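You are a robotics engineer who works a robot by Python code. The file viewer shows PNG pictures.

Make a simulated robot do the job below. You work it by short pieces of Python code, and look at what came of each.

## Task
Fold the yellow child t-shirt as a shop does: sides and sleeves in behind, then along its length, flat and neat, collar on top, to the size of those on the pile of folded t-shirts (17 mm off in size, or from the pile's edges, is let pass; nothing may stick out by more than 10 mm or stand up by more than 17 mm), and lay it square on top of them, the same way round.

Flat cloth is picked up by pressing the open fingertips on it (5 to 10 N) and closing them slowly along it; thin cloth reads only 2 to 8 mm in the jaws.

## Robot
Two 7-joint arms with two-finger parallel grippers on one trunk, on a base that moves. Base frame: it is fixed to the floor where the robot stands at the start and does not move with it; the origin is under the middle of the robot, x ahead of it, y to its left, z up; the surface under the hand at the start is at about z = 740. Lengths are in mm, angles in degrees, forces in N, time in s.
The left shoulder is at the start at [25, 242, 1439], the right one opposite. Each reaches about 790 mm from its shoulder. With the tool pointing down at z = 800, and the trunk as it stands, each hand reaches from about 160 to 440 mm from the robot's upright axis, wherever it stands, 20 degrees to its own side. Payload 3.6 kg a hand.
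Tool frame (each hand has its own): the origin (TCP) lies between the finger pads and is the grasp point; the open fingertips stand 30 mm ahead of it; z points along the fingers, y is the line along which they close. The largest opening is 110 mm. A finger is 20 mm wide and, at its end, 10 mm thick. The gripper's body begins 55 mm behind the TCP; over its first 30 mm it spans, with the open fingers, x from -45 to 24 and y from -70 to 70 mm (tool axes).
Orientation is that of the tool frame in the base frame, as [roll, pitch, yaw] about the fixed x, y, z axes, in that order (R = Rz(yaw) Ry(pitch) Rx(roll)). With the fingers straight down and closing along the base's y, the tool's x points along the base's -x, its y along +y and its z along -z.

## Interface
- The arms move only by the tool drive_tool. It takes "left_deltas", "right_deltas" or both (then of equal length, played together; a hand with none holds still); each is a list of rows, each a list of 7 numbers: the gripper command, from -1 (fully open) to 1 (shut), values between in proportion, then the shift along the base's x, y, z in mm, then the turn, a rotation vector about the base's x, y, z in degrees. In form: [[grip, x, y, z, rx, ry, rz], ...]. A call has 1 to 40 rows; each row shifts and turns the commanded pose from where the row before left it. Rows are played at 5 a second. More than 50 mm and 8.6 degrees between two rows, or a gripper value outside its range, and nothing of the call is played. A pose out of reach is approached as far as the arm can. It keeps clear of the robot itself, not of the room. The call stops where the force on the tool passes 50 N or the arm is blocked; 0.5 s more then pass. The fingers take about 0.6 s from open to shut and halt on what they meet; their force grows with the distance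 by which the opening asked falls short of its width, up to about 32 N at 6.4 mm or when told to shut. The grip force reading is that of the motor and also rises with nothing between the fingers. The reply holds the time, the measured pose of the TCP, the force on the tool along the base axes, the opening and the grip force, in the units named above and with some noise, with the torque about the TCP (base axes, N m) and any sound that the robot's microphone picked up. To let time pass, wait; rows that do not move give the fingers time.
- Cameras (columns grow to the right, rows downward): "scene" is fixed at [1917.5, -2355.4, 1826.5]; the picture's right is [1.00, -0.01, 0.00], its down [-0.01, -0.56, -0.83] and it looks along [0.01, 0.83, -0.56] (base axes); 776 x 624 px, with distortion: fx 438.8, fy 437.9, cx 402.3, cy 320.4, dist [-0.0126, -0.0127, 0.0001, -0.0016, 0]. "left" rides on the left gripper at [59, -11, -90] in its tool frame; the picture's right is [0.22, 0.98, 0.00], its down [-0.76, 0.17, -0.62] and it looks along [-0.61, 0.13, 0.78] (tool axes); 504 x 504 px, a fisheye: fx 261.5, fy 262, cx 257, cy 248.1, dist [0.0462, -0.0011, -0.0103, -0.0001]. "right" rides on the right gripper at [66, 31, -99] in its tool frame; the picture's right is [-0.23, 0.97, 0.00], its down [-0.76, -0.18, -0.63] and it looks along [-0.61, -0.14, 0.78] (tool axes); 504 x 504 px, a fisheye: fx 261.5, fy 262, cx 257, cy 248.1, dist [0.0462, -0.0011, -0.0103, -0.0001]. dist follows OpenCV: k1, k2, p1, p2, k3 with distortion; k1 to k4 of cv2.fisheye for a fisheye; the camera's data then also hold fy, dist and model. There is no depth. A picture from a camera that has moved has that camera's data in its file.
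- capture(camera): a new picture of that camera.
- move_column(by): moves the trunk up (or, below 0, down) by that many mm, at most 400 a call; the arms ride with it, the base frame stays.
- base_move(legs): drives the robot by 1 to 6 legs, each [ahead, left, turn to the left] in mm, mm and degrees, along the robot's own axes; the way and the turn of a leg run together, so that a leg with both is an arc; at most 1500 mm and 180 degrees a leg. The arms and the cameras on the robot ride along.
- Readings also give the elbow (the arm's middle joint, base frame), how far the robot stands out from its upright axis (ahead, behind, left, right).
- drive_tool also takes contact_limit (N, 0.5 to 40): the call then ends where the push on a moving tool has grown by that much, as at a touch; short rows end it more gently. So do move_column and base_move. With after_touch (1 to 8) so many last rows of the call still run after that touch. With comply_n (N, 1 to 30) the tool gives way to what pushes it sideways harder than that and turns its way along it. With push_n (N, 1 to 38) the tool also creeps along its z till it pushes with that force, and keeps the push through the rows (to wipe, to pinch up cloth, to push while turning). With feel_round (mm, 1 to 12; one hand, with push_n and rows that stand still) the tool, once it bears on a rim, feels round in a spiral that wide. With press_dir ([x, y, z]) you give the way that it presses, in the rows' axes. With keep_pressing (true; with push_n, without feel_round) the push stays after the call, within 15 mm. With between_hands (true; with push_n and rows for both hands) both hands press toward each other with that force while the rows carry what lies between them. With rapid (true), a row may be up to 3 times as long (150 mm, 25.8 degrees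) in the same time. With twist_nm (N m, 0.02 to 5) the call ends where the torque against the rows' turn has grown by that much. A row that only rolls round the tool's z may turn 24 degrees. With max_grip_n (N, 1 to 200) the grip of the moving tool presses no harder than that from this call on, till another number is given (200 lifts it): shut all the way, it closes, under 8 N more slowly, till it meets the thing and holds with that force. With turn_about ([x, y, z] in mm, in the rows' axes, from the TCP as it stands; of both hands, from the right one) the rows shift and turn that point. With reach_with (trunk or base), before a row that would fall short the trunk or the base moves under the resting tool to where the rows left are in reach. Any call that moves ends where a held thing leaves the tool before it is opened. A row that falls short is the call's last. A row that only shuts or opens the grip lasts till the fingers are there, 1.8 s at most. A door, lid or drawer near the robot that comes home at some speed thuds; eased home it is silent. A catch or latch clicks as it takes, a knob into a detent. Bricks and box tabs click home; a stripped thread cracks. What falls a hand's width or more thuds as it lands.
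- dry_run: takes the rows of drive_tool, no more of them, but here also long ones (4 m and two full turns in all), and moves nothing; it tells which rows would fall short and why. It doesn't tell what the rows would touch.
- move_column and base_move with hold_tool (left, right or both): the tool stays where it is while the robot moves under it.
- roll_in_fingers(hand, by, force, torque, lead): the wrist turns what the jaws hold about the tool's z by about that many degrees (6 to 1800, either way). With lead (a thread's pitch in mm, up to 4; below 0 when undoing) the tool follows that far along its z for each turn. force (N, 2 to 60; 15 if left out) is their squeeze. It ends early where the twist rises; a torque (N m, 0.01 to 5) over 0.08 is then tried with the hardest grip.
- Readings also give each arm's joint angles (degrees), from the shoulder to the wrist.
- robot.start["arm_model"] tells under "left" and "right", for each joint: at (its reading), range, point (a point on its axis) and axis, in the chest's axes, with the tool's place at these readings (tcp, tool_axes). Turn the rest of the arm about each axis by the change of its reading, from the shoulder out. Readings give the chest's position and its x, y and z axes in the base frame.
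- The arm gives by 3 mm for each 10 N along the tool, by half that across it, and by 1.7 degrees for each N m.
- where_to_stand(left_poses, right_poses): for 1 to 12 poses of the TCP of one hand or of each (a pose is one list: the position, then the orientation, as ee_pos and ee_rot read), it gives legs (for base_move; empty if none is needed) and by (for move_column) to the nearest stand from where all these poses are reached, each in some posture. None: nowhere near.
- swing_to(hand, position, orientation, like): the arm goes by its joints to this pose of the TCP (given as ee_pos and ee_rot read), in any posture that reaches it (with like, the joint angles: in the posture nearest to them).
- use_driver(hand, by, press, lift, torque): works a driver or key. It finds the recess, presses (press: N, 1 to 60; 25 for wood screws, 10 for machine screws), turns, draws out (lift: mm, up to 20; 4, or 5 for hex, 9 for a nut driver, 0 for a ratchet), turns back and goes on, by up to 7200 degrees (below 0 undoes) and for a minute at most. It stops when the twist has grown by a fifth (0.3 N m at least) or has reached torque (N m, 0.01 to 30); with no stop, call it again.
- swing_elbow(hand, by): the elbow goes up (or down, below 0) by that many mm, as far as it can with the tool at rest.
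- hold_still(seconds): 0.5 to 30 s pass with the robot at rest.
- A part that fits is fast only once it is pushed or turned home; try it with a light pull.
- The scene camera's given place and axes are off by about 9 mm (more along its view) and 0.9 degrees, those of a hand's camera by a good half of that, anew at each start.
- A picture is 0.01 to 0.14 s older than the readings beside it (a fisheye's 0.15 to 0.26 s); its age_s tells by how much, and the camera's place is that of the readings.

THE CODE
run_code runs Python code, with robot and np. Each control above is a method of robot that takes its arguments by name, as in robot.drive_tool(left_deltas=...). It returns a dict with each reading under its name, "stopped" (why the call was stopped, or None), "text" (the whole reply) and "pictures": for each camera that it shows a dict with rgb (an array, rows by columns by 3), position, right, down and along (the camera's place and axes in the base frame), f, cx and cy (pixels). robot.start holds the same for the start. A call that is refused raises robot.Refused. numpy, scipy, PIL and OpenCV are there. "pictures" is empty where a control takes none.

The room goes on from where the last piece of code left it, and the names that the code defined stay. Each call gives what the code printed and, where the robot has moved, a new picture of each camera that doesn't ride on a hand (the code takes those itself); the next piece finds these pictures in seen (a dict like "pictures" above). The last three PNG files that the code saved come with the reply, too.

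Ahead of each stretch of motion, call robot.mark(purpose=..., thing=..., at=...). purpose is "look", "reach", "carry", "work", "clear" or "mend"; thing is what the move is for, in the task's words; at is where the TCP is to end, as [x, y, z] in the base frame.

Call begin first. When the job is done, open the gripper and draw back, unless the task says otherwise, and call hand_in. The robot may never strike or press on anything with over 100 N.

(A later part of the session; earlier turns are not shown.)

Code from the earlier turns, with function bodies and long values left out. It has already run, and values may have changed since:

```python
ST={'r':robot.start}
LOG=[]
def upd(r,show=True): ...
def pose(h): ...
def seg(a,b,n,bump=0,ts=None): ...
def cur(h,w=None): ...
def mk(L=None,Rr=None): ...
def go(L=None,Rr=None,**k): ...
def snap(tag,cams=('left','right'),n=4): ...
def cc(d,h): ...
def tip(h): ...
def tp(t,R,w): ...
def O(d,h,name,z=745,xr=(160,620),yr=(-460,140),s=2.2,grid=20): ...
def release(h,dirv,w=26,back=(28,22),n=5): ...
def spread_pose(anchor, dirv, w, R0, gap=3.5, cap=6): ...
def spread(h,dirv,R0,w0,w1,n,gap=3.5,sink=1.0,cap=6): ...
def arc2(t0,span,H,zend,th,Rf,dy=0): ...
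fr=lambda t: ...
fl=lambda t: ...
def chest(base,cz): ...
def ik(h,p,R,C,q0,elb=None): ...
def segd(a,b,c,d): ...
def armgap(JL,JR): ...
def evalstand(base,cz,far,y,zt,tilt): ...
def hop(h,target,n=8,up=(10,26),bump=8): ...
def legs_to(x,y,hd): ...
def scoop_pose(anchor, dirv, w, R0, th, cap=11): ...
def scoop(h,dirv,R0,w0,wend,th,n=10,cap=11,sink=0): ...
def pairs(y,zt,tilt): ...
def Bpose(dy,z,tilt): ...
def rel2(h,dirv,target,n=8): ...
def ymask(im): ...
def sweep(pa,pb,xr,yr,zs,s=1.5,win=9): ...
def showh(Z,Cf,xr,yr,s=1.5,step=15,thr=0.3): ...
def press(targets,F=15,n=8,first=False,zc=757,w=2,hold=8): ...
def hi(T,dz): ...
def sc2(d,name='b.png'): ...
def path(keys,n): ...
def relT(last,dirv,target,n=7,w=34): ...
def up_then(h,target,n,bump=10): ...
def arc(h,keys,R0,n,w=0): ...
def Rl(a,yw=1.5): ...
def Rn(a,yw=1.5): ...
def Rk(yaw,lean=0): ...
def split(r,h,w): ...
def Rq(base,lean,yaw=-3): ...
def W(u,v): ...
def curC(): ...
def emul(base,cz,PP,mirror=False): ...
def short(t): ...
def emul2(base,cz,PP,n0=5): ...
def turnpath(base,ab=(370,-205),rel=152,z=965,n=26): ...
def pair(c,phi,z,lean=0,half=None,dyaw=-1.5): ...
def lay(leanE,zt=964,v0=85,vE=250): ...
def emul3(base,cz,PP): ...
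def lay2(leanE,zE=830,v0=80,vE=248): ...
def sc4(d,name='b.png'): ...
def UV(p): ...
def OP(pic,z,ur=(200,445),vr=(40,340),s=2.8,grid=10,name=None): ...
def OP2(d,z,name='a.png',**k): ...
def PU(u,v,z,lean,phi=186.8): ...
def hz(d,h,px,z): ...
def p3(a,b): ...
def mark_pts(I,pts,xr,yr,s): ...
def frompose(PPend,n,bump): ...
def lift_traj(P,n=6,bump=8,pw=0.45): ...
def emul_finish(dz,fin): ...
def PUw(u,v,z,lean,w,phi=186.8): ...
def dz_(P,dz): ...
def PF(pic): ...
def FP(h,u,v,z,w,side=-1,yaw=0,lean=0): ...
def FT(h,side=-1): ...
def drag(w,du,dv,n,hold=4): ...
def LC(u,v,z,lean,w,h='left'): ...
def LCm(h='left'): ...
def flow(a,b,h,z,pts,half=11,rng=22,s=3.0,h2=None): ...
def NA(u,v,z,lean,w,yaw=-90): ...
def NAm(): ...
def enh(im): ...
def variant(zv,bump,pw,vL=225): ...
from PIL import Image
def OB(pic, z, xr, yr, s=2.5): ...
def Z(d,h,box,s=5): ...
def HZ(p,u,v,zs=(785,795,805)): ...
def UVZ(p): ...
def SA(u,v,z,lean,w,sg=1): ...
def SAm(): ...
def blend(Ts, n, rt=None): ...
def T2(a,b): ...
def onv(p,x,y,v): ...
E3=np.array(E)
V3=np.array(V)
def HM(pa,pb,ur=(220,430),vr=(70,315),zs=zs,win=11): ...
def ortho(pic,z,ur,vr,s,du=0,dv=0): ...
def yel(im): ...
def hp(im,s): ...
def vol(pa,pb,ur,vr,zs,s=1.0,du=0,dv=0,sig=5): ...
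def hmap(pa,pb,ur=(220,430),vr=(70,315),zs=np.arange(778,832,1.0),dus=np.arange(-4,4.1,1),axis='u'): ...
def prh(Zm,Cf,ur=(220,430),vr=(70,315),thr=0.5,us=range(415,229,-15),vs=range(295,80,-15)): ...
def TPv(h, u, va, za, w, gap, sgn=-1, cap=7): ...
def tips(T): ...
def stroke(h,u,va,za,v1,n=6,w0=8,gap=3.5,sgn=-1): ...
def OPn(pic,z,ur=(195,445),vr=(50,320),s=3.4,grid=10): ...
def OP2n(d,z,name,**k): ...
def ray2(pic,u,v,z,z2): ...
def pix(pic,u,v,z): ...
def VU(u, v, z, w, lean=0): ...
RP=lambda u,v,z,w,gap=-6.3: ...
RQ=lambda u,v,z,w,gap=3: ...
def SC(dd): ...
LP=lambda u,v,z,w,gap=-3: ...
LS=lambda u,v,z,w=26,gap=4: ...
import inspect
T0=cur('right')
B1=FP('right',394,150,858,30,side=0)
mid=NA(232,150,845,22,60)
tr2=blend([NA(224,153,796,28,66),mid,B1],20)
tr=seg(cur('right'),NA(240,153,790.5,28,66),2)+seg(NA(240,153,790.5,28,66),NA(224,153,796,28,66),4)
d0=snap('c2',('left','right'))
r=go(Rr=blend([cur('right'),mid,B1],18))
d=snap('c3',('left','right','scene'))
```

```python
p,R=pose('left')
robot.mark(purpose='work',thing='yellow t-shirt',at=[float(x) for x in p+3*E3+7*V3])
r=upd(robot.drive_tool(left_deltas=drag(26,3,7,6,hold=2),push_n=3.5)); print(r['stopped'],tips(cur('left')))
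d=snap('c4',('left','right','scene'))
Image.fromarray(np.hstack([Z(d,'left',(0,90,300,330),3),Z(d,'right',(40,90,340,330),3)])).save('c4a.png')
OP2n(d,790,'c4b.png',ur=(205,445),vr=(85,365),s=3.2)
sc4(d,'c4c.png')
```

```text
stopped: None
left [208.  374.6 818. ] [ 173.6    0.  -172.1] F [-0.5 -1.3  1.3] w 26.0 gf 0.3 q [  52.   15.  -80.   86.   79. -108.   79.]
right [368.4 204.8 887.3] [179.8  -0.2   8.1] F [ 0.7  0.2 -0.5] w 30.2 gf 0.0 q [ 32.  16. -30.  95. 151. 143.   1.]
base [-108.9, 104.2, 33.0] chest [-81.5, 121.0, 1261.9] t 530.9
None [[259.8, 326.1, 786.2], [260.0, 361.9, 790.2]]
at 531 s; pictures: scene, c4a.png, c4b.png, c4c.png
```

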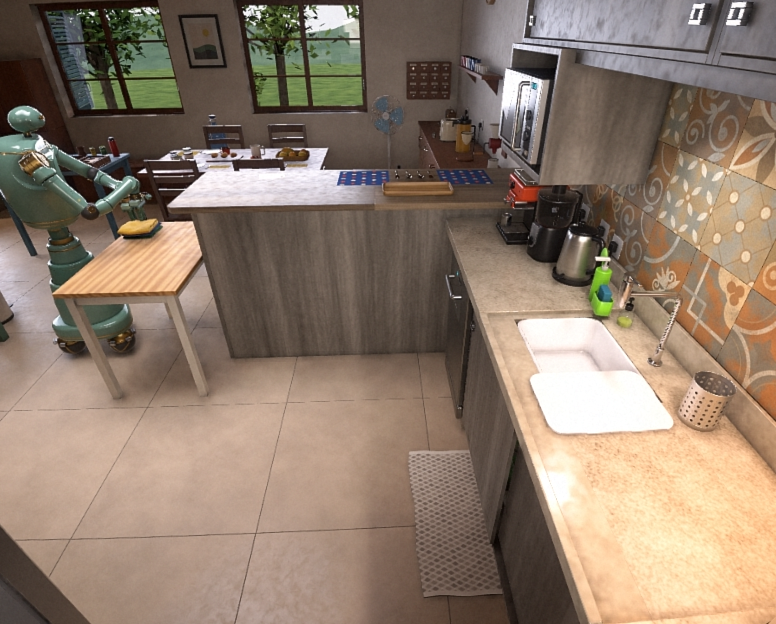

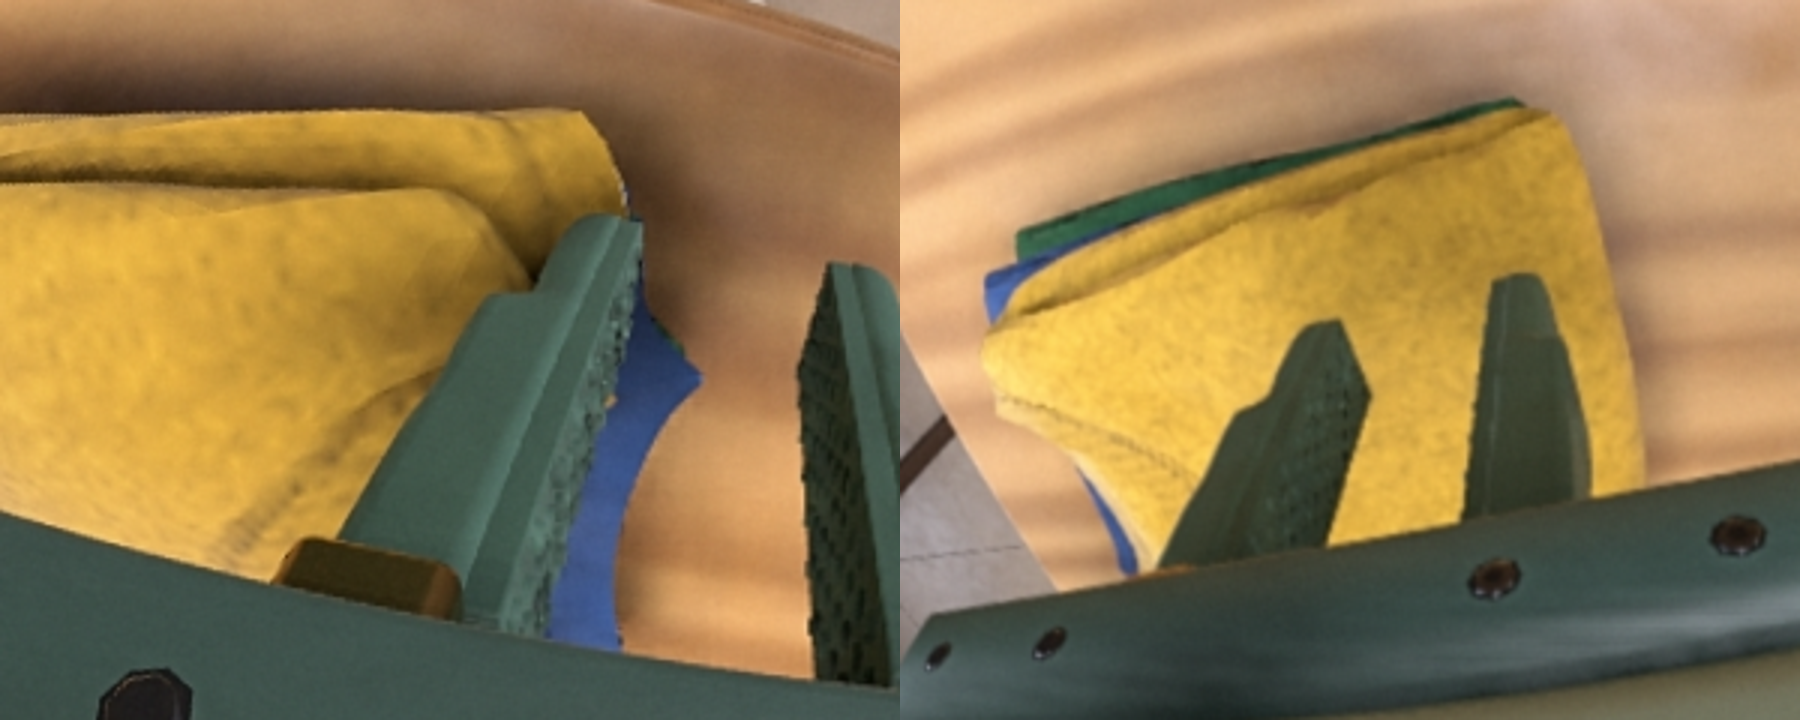

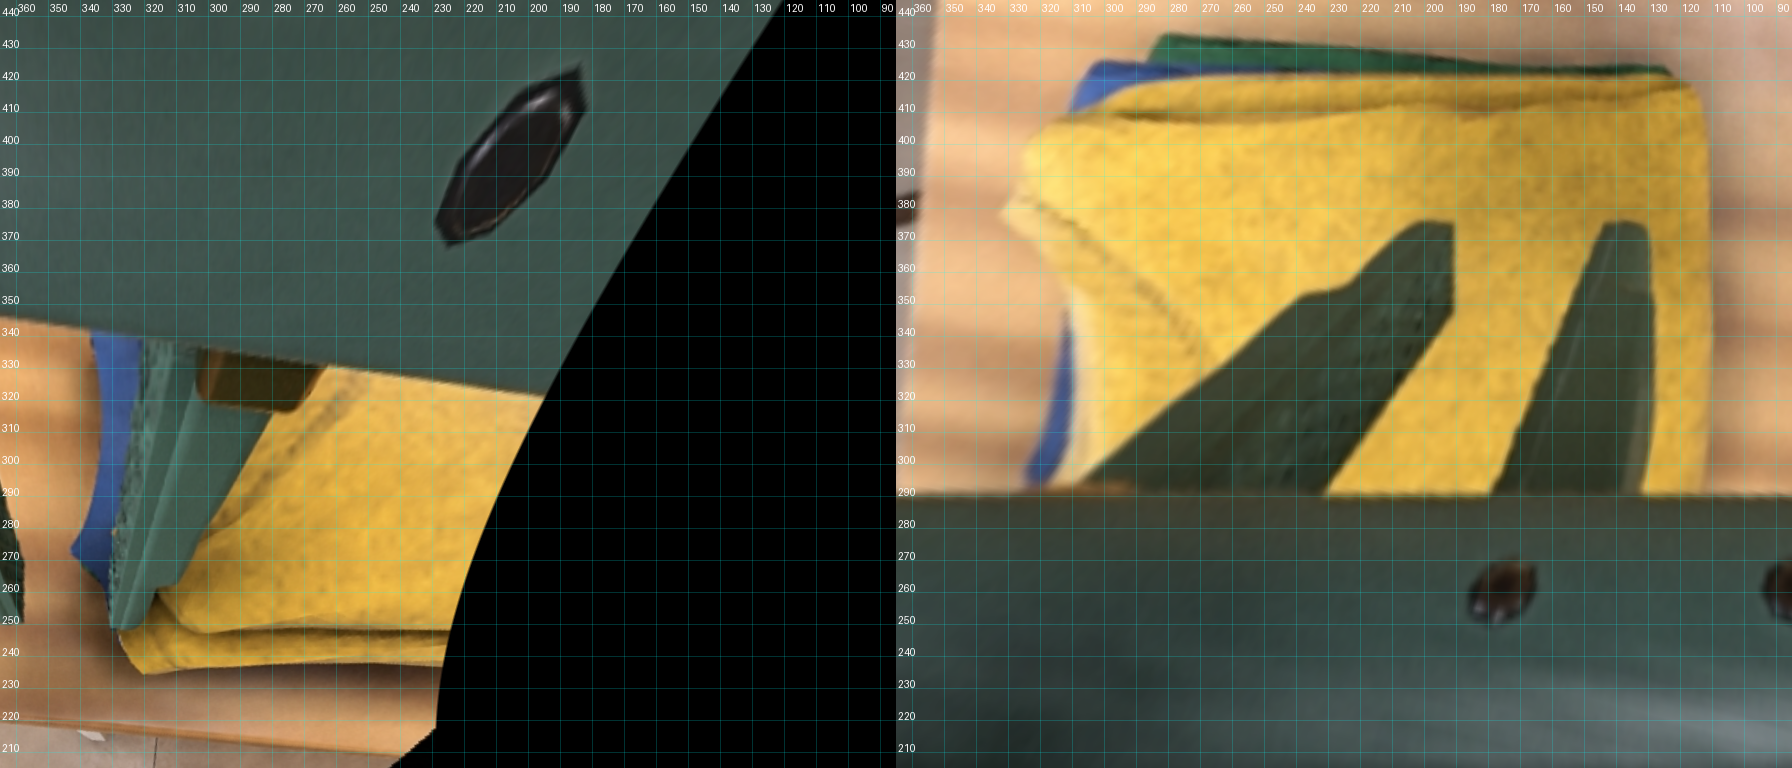

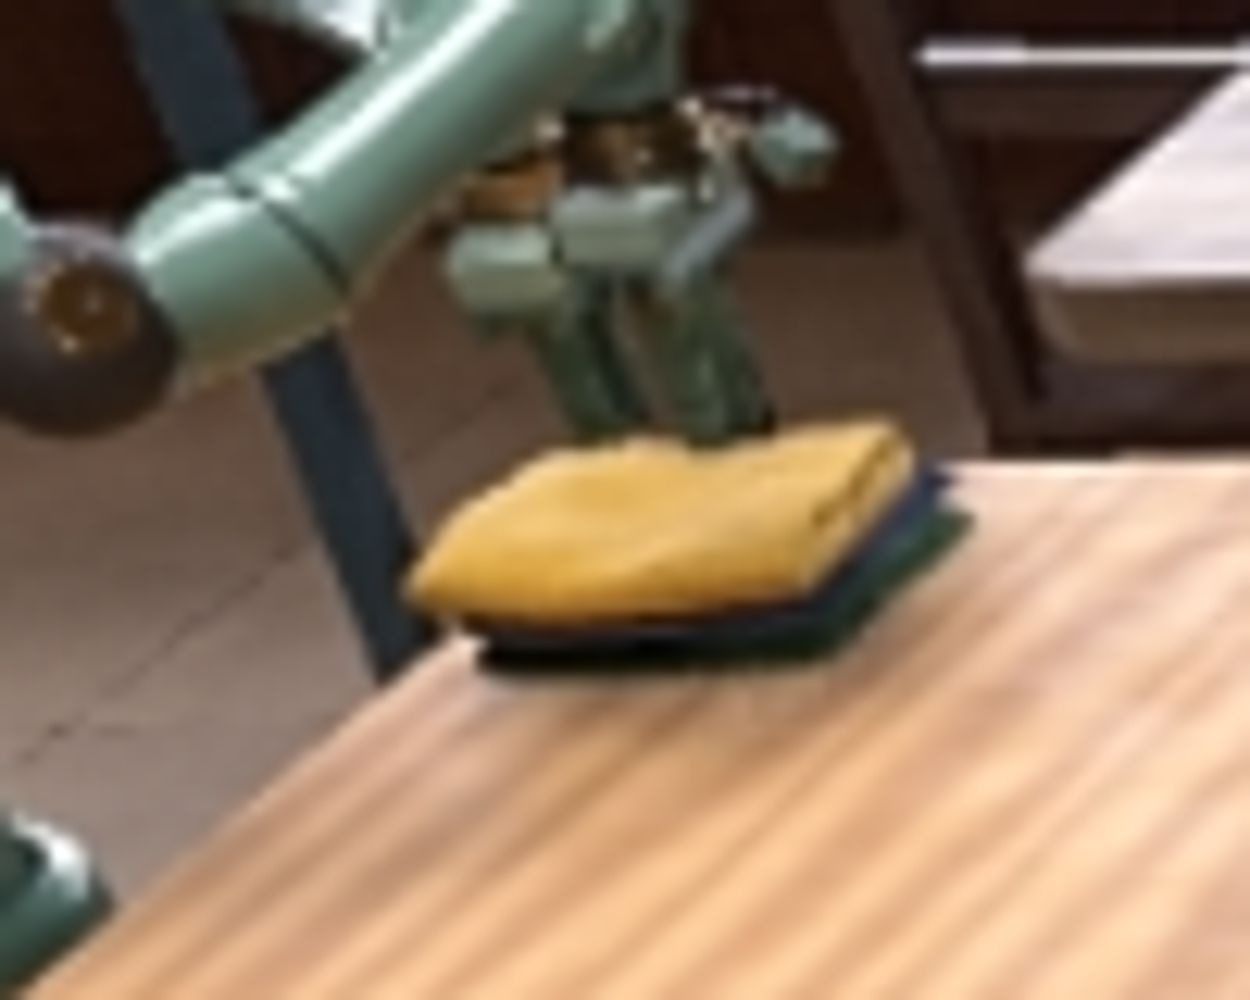

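```python
import linecache
ks=[k for k in linecache.cache.keys() if not k.startswith('/usr') and not k.endswith('.py')]
print(len(ks),ks[-5:])
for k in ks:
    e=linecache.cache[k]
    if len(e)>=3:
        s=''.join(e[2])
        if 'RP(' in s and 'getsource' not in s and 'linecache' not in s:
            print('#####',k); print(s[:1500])
```

```text
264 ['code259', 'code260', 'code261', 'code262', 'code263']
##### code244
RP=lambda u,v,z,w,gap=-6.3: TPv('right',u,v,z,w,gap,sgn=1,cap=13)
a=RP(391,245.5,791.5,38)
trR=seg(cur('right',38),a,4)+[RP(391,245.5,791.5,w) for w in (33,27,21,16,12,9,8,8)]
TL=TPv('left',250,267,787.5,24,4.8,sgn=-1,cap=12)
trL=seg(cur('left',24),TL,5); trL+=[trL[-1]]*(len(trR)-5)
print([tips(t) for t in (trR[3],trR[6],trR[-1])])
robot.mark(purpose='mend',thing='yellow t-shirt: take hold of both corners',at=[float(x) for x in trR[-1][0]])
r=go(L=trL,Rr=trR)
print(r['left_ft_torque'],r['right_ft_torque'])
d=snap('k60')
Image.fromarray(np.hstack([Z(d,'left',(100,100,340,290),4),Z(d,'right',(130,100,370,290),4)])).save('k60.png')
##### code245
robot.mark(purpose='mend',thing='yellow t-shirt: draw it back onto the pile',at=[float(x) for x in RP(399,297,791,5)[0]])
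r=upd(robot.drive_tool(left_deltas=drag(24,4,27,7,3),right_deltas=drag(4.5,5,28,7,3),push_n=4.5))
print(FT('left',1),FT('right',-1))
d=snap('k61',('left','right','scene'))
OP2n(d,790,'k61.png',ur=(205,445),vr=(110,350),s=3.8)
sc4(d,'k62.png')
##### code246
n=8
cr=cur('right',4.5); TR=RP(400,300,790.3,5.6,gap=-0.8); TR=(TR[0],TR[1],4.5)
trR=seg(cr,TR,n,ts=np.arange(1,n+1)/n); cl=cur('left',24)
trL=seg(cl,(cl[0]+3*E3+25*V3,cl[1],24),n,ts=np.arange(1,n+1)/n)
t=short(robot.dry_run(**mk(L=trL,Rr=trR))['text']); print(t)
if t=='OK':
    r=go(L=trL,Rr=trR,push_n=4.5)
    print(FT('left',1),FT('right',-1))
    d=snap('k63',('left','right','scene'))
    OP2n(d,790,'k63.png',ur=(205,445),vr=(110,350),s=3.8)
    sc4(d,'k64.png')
at 531 s; pictures: none, as the robot has not moved
```

```python
A1=FP('left',266,285,856,8,side=0); A2=FP('left',266,235,856,8,side=0)
B2=FP('right',394,195,858,8,side=0); B3=FP('right',394,240,858,8,side=0)
cl=cur('left',26); up=(cl[0]+np.array([0,0,22.]),cl[1],22)
robot.mark(purpose='look',thing='yellow t-shirt',at=[float(x) for x in A1[0]])
trL=blend([cl,up,A1],8); trR=seg(cur('right',30),B2,8)
t=short(robot.dry_run(**mk(L=trL,Rr=trR))['text']); print(t)
if t=='OK':
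    r=go(L=trL,Rr=trR); dA=snap('c5',('left','right','scene'))
    robot.mark(purpose='look',thing='yellow t-shirt',at=[float(x) for x in A2[0]])
    r=go(L=seg(cur('left',8),A2,5),Rr=seg(cur('right',8),B3,5)); dB2=snap('c6',('left','right','scene'))
    OP2n(dA,795,'c5b.png',ur=(205,445),vr=(85,365),s=3.2)
    OP2n(dB2,795,'c6b.png',ur=(205,445),vr=(85,365),s=3.2)
    Image.fromarray(np.hstack([Z(dB2,'left',(60,90,360,330),3),Z(dB2,'right',(80,90,380,330),3)])).save('c6a.png')
```

```text
OK
stopped: None
left [222.3 320.9 885.7] [ 179.9    0.  -171.6] F [-0.1 -0.2 -0.5] w 8.1 gf 0.0 q [  57.   11.  -78.   92.   91. -115.   89.]
right [361.  250.6 888.4] [-179.8    0.     8.5] F [ 0.9  0.1 -0.4] w 8.4 gf 0.1 q [ 36.   9. -32.  88. 149. 142.   2.]
base [-108.9, 104.2, 33.0] chest [-81.4, 121.1, 1261.9] t 533.8
stopped: None
left [229.4 271.2 886.1] [ 179.8    0.  -171.6] F [-0.4 -0.2 -0.5] w 8.1 gf 0.1 q [  57.    4.  -81.   89.   91. -116.   94.]
right [355.  294.3 887.8] [-179.9    0.1    8.5] F [ 0.5  0.4 -0.1] w 8.4 gf 0.1 q [ 39.   1. -31.  79. 147. 138.   4.]
base [-108.9, 104.2, 33.0] chest [-81.4, 121.2, 1261.9] t 535.3
at 535 s; pictures: scene, c5b.png, c6b.png, c6a.png
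```

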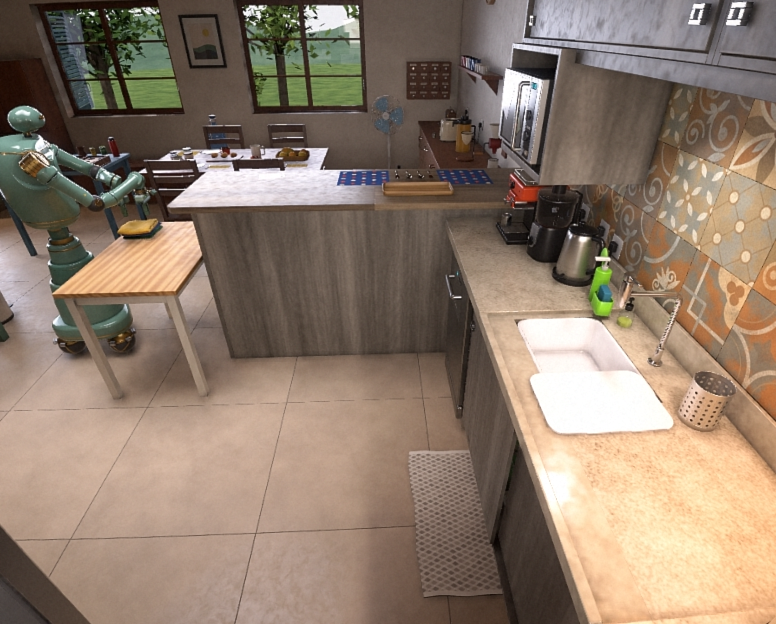

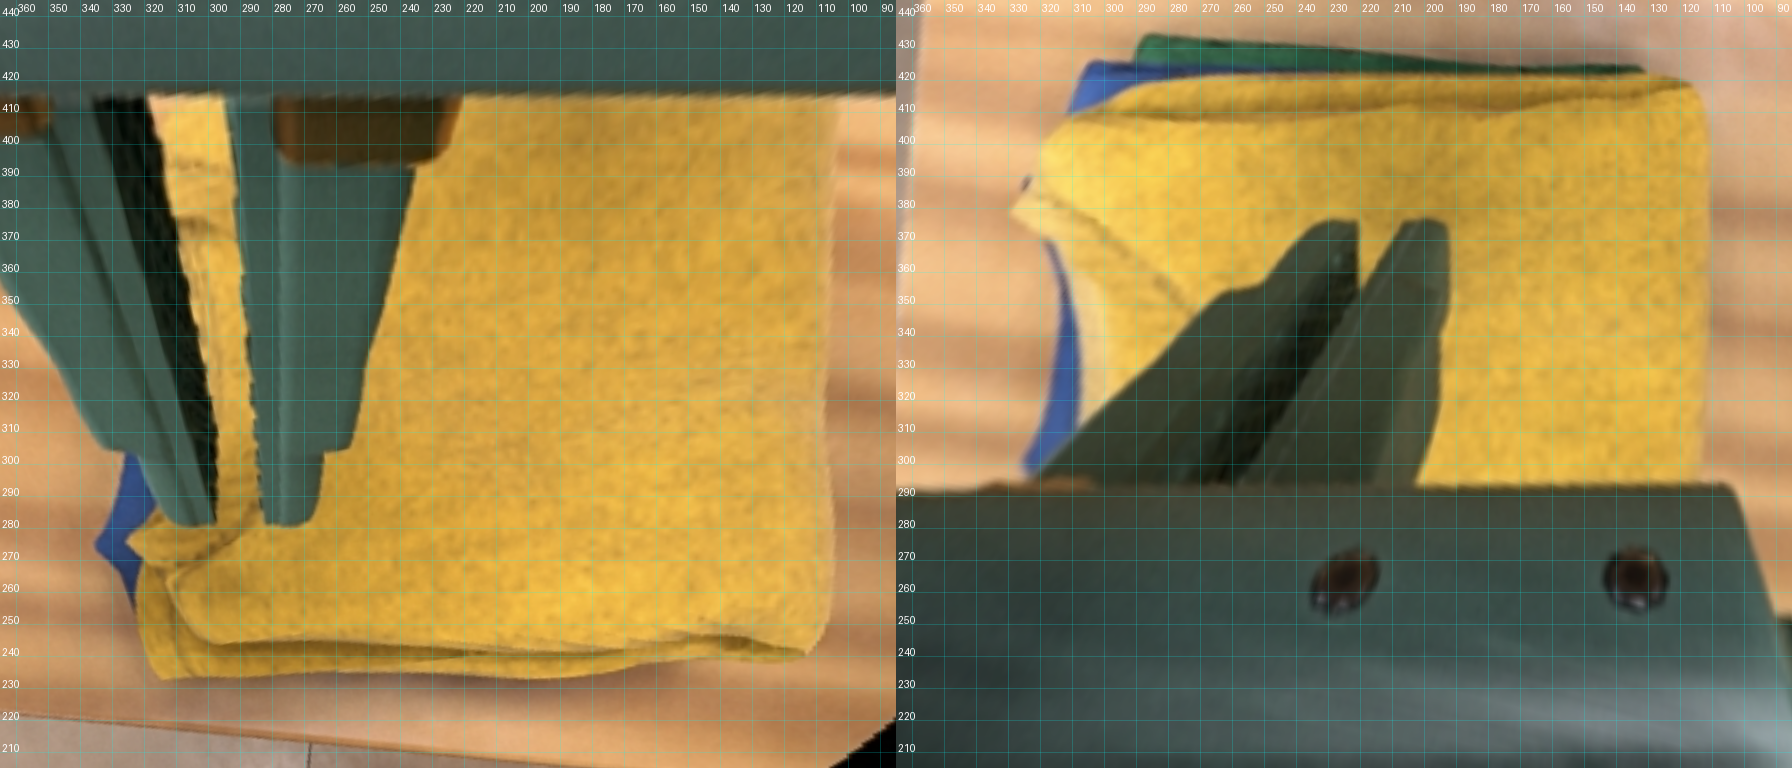

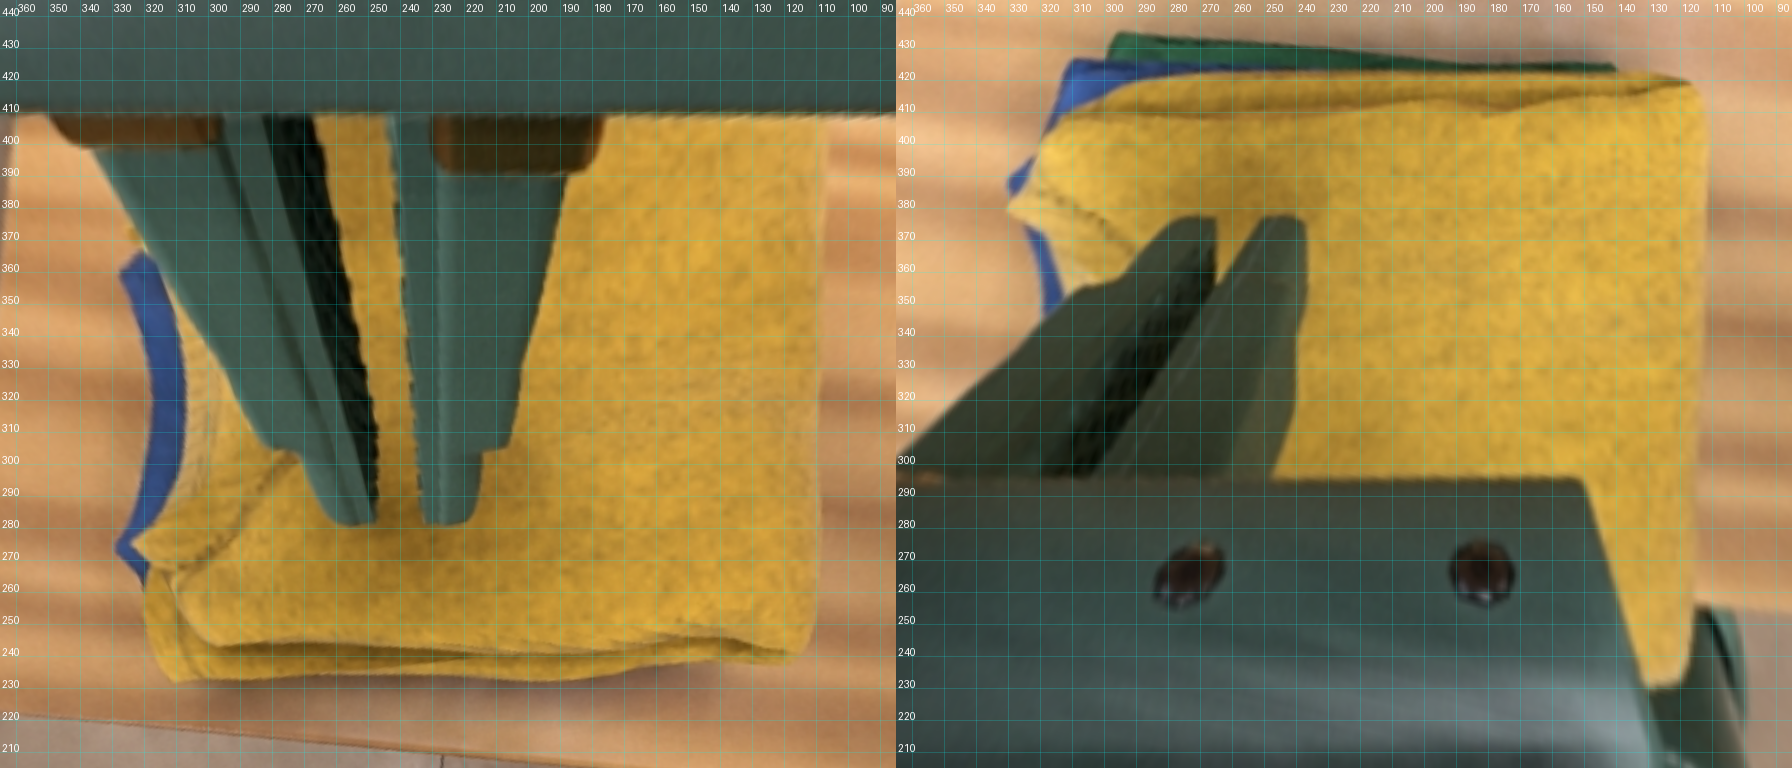

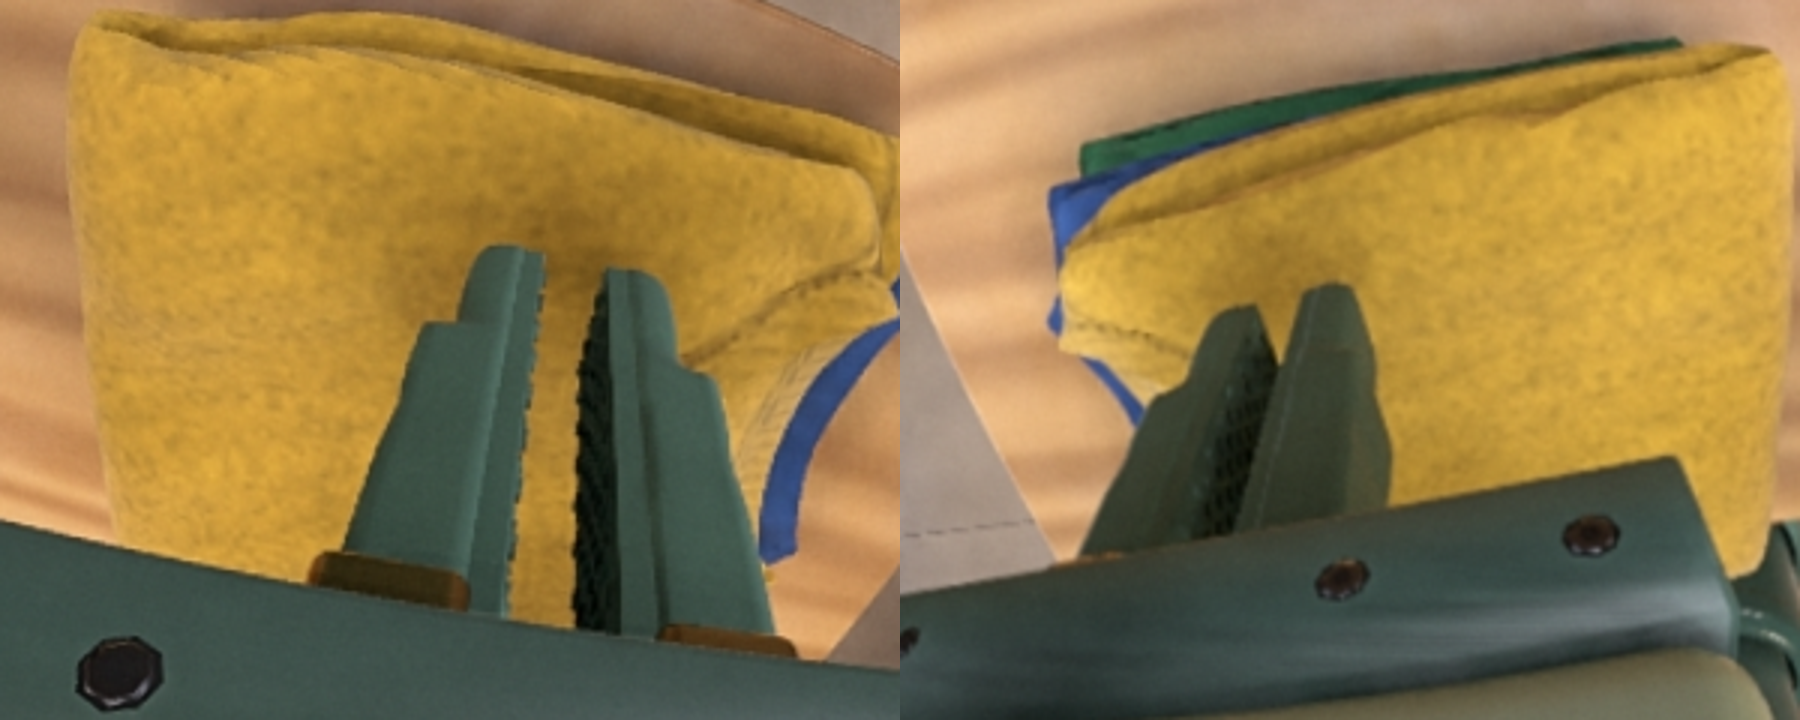

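```python
ur,vr=(220,430),(100,345)
for h in ('left','right'):
    Zm,Cf=hmap(cc(dA,h),cc(dB2,h),ur,vr); print(h)
    prh(Zm,Cf,ur,vr,us=range(415,234,-12),vs=range(325,110,-12))
d3=[x for x in LOG if x['tag']=='c4'][-1]
Zm,Cf=hmap(cc(d3,'right'),cc(dA,'right'),ur,vr); print('right c4-c5')
prh(Zm,Cf,ur,vr,us=range(415,290,-12),vs=range(325,110,-12))
```

```text
offset -1.0 [ 1724.  2566.  7053. 10345.  8271.  3292.  1197.   670.   524.]
left
      325  313  301  289  277  265  253  241  229  217  205  193  181  169  157  145  133  121
 415    .    .    .    .    .    .    .    .    .    .    .    .    .    .    .    .    .    .
 403    .    .    .    .    .    .    .    .    .    .    .    .    .    .    .  800    .    .
 391    .    .    .    .    .    .    .    .    .    .    .    .    .    .  809  808    .    .
 379    .    .    .    .    .    .    .    .    .    .    .    .  808  806  808  808  807  807
 367    .    .    .    .    .    .    .    .    .    .    .    .  803  806  806  808  808  808
 355    .    .    .    .    .    .    .    .    .    .    .  796  803  803  805  807  808  807
 343    .    .    .    .    .    .    .    .    .    .    .  800  801  802  802  803  805  805
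 331    .    .    .    .    .    .    .  797    .    .    .  800  802  802  802  803  805  805
 319    .    .    .    .    .    .    .  804    .    .    .  801  802  803  806  807  808  805
 307    .    .    .    .    .    .    .    .    .    .    .  804  805  807  810  811  811    .
 295    .    .    .  806    .    .    .    .    .    .  807  806  808  810  812  814  814    .
 283    .  786    .  803    .    .    .    .    .  809  809  809  810  812  814  815  815    .
 271    .  791  796  800  804  809  809  810  811  809  811  811  812  814  815  816  815    .
 259  785  789  794  799  804  806  808  810  810  811  812  813  814  816  817  816  815    .
 247    .  788  790  786  805  806  792  808  808  811  812  814  815  816  816  815  814  785
 235    .    .  788  791  810  807  813  812  806  806  807  811  804  817  822    .    .    .
offset 1.0 [ 491.  654. 1090. 3207. 7508. 9683. 7675. 3846. 1947.]
right
      325  313  301  289  277  265  253  241  229  217  205  193  181  169  157  145  133  121
 415    .    .    .  784  785  788  787  787  790  792  804  778  804  807  804  800  796  800
 403    .  791  803  802  803  805  803  802  803  803  804  805  807  807  806  806  804  802
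 391    .  795  801  803  803  803  801  801  801  801  804  805  806  806  807  806  804  802
 379    .  792  802  803  801    .    .    .  799  799  796  804  804  804  804  803  803  802
 367    .  788  799  795    .    .    .    .    .    .    .    .  800  800  801  802  801  801
 355    .    .    .    .    .    .    .    .    .    .    .    .  799  799  799  801  801  799
 343    .    .    .    .    .    .    .    .    .    .    .    .  796  797  798  798  799  798
 331    .    .    .    .    .    .    .    .    .    .    .    .  796  795  795  796  797  797
 319    .    .    .    .    .    .    .    .    .    .    .  818  824  821  797  797  796  797
 307    .    .    .    .    .    .    .    .    .    .    .  805  810  801  799  798  794  796
 295    .    .    .    .    .    .    .    .    .    .    .  793  796  796  796  792    .  792
 283    .    .    .    .    .    .    .    .    .    .    .  781  781  781  781  778    .    .
 271    .    .    .    .    .    .    .    .    .    .    .    .    .    .    .    .    .    .
 259    .    .    .    .    .    .    .    .    .    .    .    .    .    .    .    .    .    .
 247    .    .    .    .    .    .    .    .    .    .    .    .    .    .    .    .    .    .
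 235    .    .    .    .    .    .    .    .    .    .    .    .    .    .    .    .    .    .
offset -1.0 [1710. 3021. 6136. 8245. 7069. 3719. 1576. 1084.  912.]
right c4-c5
      325  313  301  289  277  265  253  241  229  217  205  193  181  169  157  145  133  121
 415    .    .    .  781  789  786  787  787  789  789  801  804  804  806  780  805  803  804
 403    .  789  800  801  802  801  802  802  802  803  805  806  807  808  809  808  808  805
 391    .  789  799  801  802  801  801  801  801  803  805  807  806  808  809  806  805  803
 379    .  787  796  801  802  801  799  802  794  805  793  798  803  804  806    .    .  801
 367    .    .  798  801  801  805    .    .    .    .    .  781  799  802    .    .    .    .
 355    .    .  792  800  799    .    .    .    .    .    .  781  799  801    .    .    .  797
 343    .    .  789  797    .    .    .    .    .    .    .  792  797  800    .    .    .  799
 331    .    .  786    .    .    .    .    .    .    .    .  794  797  831    .    .    .  801
 319    .    .    .    .    .    .    .    .    .    .    .  817  823  819    .    .    .  800
 307    .    .    .    .    .    .    .    .    .    .    .  806  808    .    .    .    .  802
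 295    .    .    .    .    .    .    .    .    .    .    .  794  792    .    .    .    .  791
at 535 s; pictures: none, as the robot has not moved
```

```python
from PIL import ImageOps
ims=[OPn(cc(x,'left'),800,ur=(222,272),vr=(105,335),s=8) for x in (dA,dB2)]
im=np.vstack(ims).astype(float)
im=np.clip((im-40)*1.35,0,255).astype(np.uint8)
Image.fromarray(im).save('c7.png')
print(cc(dA,'left')['position'],UVZ(np.array(cc(dA,'left')['position'])),UVZ(np.array(cc(dB2,'left')['position'])))
```

```text
[171.2 305.1 966.8] [213.4 277.2 966.8] [210.8 226.5 970. ]
at 535 s; pictures: c7.png
```

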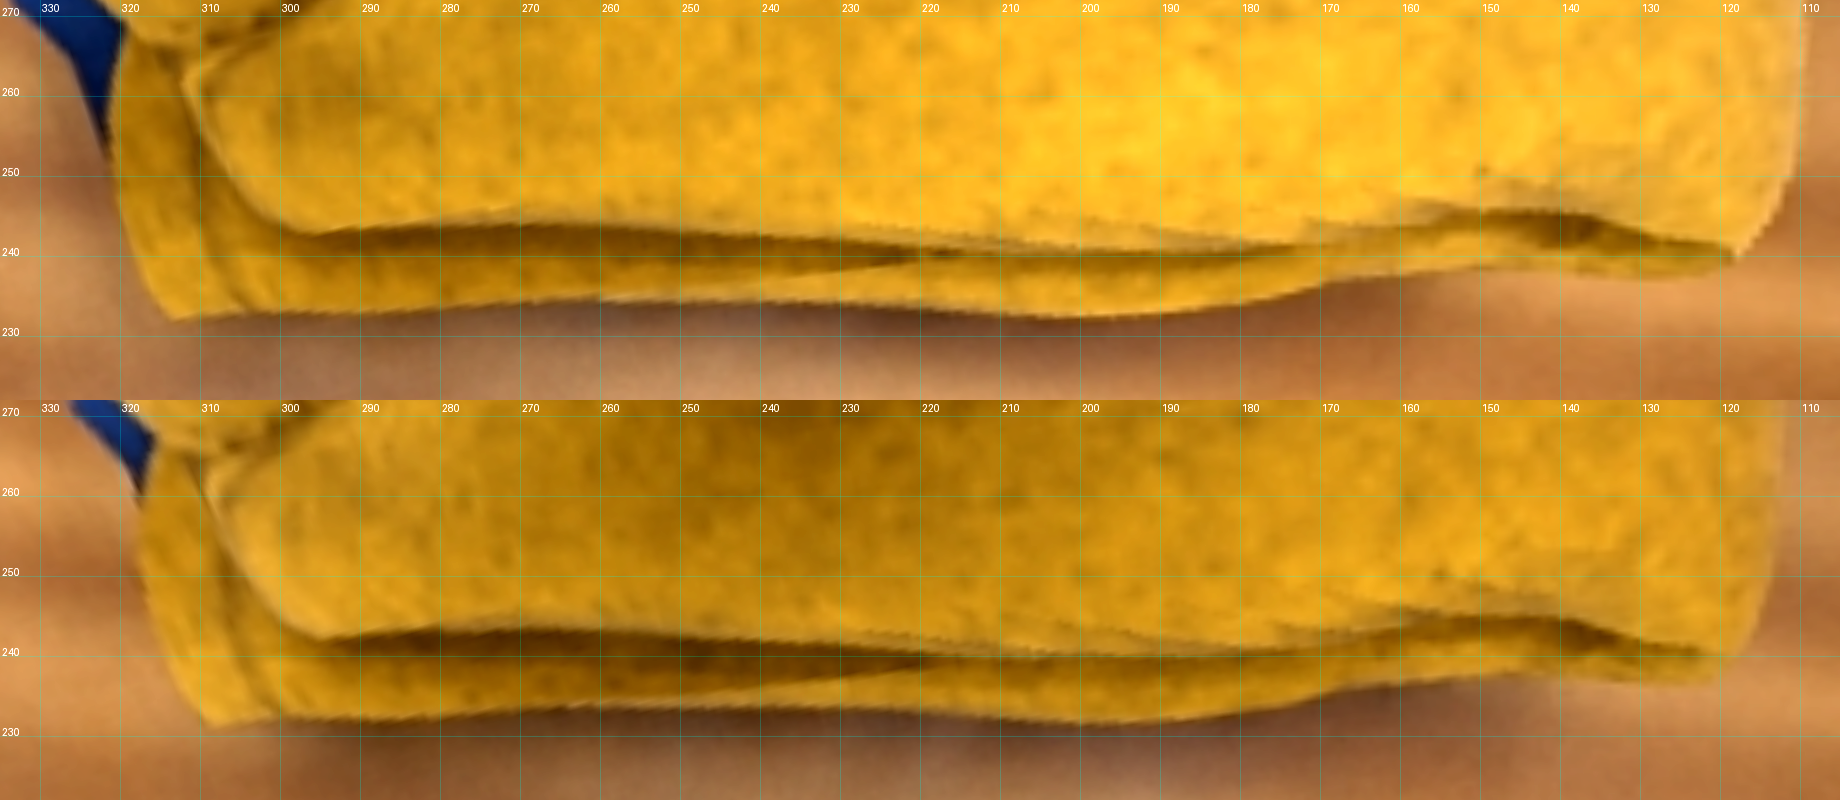

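```python
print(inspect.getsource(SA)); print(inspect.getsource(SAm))
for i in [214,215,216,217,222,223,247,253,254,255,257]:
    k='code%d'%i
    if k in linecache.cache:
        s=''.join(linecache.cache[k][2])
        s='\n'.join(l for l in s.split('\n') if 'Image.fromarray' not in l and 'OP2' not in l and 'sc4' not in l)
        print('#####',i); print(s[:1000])
ims=[Z([e for e in LOG if e['tag']==t][-1],'left',(120,40,400,330),2) for t in ('k25','k29','k32')]
Image.fromarray(np.hstack(ims)).save('c8.png')
```

```text
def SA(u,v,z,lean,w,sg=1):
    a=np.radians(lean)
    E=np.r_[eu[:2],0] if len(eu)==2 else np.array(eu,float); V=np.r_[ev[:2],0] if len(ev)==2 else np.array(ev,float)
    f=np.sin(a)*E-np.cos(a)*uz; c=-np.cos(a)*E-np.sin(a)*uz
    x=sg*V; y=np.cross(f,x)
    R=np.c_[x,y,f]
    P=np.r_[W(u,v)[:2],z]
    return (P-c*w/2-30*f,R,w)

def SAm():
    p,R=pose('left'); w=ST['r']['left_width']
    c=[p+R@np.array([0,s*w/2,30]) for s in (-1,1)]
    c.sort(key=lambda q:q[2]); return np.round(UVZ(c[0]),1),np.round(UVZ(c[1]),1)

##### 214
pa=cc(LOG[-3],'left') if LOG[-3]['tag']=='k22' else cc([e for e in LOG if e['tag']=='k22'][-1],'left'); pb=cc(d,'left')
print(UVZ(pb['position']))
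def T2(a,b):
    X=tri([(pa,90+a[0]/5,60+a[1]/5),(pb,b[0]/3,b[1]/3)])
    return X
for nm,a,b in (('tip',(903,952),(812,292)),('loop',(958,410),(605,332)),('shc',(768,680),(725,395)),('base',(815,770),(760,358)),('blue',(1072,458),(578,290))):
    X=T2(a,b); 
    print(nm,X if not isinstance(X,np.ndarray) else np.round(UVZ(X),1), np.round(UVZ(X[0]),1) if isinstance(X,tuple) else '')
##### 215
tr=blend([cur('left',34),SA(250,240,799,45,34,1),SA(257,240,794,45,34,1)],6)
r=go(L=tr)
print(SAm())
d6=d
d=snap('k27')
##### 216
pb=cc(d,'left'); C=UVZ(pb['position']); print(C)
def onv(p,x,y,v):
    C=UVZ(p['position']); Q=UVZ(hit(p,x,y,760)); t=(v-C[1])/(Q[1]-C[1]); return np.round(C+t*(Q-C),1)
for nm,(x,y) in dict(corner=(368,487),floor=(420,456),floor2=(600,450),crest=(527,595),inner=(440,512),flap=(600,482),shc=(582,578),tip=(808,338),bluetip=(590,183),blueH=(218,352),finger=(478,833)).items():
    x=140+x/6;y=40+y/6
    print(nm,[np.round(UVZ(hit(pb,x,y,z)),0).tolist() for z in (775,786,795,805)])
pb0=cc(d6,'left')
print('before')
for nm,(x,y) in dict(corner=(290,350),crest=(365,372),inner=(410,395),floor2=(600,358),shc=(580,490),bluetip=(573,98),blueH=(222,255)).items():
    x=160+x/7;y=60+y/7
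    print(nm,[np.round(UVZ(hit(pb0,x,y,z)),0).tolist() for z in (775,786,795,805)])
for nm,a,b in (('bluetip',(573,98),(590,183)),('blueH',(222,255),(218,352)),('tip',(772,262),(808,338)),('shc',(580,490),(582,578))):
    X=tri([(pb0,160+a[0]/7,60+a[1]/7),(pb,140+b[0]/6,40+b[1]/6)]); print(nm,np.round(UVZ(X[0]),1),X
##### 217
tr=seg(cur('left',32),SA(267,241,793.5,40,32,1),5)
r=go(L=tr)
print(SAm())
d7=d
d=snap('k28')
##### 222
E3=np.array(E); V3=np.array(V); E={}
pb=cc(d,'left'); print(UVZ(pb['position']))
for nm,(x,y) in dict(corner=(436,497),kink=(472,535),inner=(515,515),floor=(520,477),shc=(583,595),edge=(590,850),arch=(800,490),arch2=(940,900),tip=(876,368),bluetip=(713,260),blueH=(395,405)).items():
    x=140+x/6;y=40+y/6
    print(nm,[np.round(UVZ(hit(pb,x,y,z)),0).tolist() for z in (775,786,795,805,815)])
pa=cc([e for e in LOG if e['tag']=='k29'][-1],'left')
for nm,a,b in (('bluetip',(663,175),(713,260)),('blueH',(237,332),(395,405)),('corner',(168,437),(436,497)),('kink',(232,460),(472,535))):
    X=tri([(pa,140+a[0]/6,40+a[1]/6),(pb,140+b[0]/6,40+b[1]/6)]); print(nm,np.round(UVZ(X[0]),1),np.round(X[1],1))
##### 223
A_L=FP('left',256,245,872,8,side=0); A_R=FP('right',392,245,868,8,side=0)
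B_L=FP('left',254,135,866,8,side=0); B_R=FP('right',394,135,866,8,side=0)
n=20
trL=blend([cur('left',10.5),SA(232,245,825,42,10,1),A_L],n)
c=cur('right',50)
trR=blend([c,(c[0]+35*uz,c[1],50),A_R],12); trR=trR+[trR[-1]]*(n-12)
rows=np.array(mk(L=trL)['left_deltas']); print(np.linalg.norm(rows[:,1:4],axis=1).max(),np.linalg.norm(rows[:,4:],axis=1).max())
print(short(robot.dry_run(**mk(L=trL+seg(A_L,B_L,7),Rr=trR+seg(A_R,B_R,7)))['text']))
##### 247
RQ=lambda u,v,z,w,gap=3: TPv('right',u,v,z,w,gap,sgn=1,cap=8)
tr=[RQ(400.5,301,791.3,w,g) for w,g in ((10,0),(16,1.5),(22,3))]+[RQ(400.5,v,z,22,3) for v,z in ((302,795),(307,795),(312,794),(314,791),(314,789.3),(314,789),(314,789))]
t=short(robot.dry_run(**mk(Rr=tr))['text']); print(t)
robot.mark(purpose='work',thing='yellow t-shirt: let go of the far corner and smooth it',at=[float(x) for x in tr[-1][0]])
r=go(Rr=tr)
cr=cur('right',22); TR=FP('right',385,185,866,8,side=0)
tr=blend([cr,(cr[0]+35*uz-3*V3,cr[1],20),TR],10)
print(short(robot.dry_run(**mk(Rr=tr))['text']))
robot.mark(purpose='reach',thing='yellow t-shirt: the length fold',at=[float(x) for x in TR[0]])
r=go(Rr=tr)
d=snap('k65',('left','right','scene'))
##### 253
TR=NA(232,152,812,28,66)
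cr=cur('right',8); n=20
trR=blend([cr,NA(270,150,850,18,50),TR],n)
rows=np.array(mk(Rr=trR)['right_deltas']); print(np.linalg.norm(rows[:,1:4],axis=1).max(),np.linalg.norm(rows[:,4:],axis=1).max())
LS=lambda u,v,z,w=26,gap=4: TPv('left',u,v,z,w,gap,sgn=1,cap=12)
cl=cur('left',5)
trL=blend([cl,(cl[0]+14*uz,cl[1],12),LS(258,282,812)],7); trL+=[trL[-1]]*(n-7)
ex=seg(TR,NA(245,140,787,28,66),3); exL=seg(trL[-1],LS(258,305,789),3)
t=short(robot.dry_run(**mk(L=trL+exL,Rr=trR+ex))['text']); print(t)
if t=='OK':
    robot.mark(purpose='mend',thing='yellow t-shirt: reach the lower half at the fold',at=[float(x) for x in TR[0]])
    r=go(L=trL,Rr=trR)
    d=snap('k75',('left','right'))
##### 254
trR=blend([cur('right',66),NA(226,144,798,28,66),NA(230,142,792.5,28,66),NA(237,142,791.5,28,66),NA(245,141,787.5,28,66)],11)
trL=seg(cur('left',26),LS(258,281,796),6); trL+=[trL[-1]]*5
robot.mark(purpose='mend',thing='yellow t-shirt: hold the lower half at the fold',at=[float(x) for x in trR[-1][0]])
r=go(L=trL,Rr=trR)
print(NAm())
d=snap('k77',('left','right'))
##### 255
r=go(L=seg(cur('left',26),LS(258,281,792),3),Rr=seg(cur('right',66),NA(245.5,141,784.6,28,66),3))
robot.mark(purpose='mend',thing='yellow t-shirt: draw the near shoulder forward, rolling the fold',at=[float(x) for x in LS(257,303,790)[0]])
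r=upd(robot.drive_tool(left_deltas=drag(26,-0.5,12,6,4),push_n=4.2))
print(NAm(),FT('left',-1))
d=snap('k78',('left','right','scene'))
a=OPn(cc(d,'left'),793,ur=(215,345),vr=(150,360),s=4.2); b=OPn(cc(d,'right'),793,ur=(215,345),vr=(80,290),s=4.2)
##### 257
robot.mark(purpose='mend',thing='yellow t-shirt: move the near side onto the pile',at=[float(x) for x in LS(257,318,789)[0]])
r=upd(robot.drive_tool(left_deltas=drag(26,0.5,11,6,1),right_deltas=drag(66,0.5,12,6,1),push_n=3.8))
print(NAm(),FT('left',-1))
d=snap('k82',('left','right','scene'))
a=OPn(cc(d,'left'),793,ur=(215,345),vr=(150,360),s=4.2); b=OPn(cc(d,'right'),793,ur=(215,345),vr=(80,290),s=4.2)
at 535 s; pictures: c8.png
```

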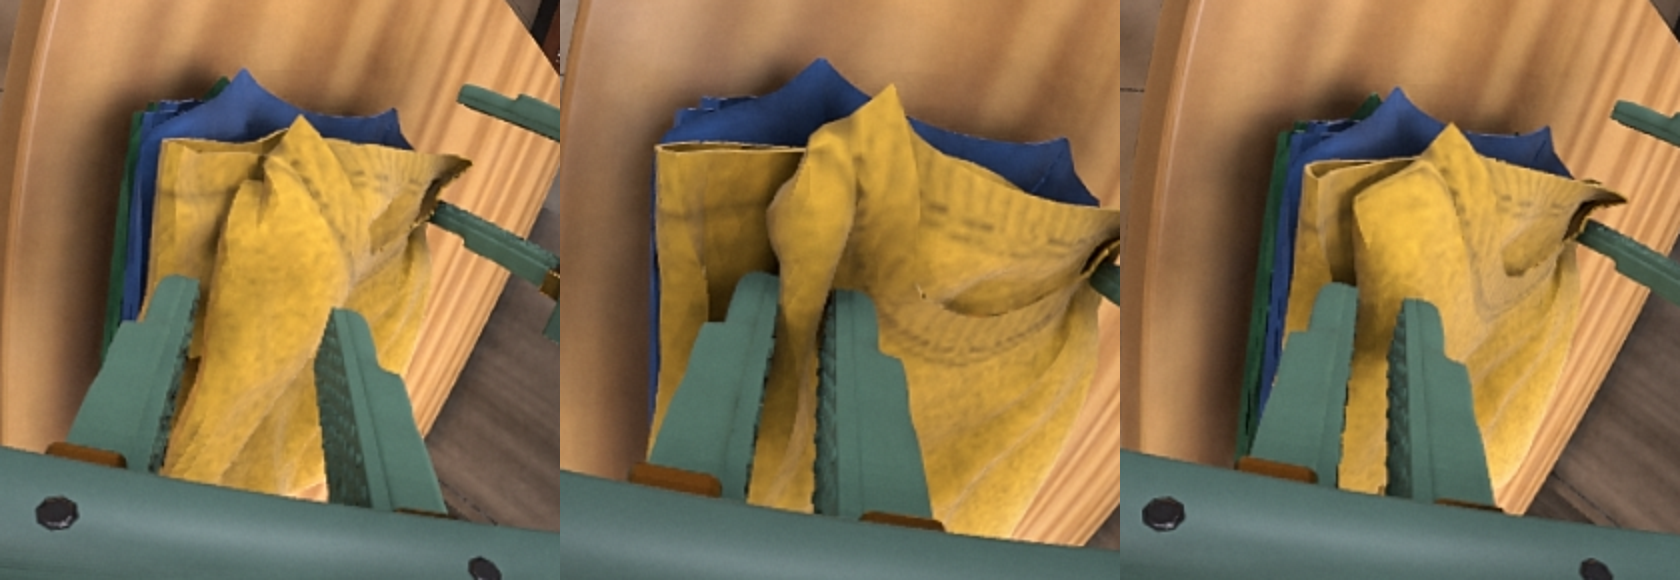

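```python
TL=SA(226,272,812,42,34,1); TR=RP(397,298,808,24)
n=20
trL=blend([cur('left',8),SA(232,262,845,25,24,1),TL],n)
trR=blend([cur('right',8),RP(396,285,840,20),TR],9); trR+=[trR[-1]]*(n-9)
rows=np.array(mk(L=trL)['left_deltas']); print(np.linalg.norm(rows[:,1:4],axis=1).max(),np.linalg.norm(rows[:,4:],axis=1).max())
exL=seg(TL,SA(256,272,794,42,34,1),3)+seg(SA(256,272,794,42,34,1),SA(254,290,798,42,10,1),3)
exR=seg(TR,RP(397,298,790.5,24),3)+seg(RP(397,298,790.5,24),RP(399,312,792,6,-1),3)
t=short(robot.dry_run(**mk(L=trL+exL,Rr=trR+exR))['text']); print(t)
print(tips(TR))
if t=='OK':
    robot.mark(purpose='reach',thing='yellow t-shirt: near edge of the top half and far shoulder',at=[float(x) for x in TL[0]])
    r=go(L=trL,Rr=trR)
    print(SAm(),tips(cur('right')))
    d=snap('c9',('left','right'))
    Image.fromarray(np.hstack([Z(d,'left',(120,40,400,300),3),Z(d,'right',(100,60,400,320),3)])).save('c9a.png')
    OP2n(d,790,'c9b.png',ur=(205,445),vr=(185,365),s=4)
```

```text
8.963619343458012 7.275731012553671
r[7,22] uld meet the other arm 5.0
[[397.0, 331.4, 801.7], [397.0, 298.0, 808.0]]
at 535 s; pictures: scene
```

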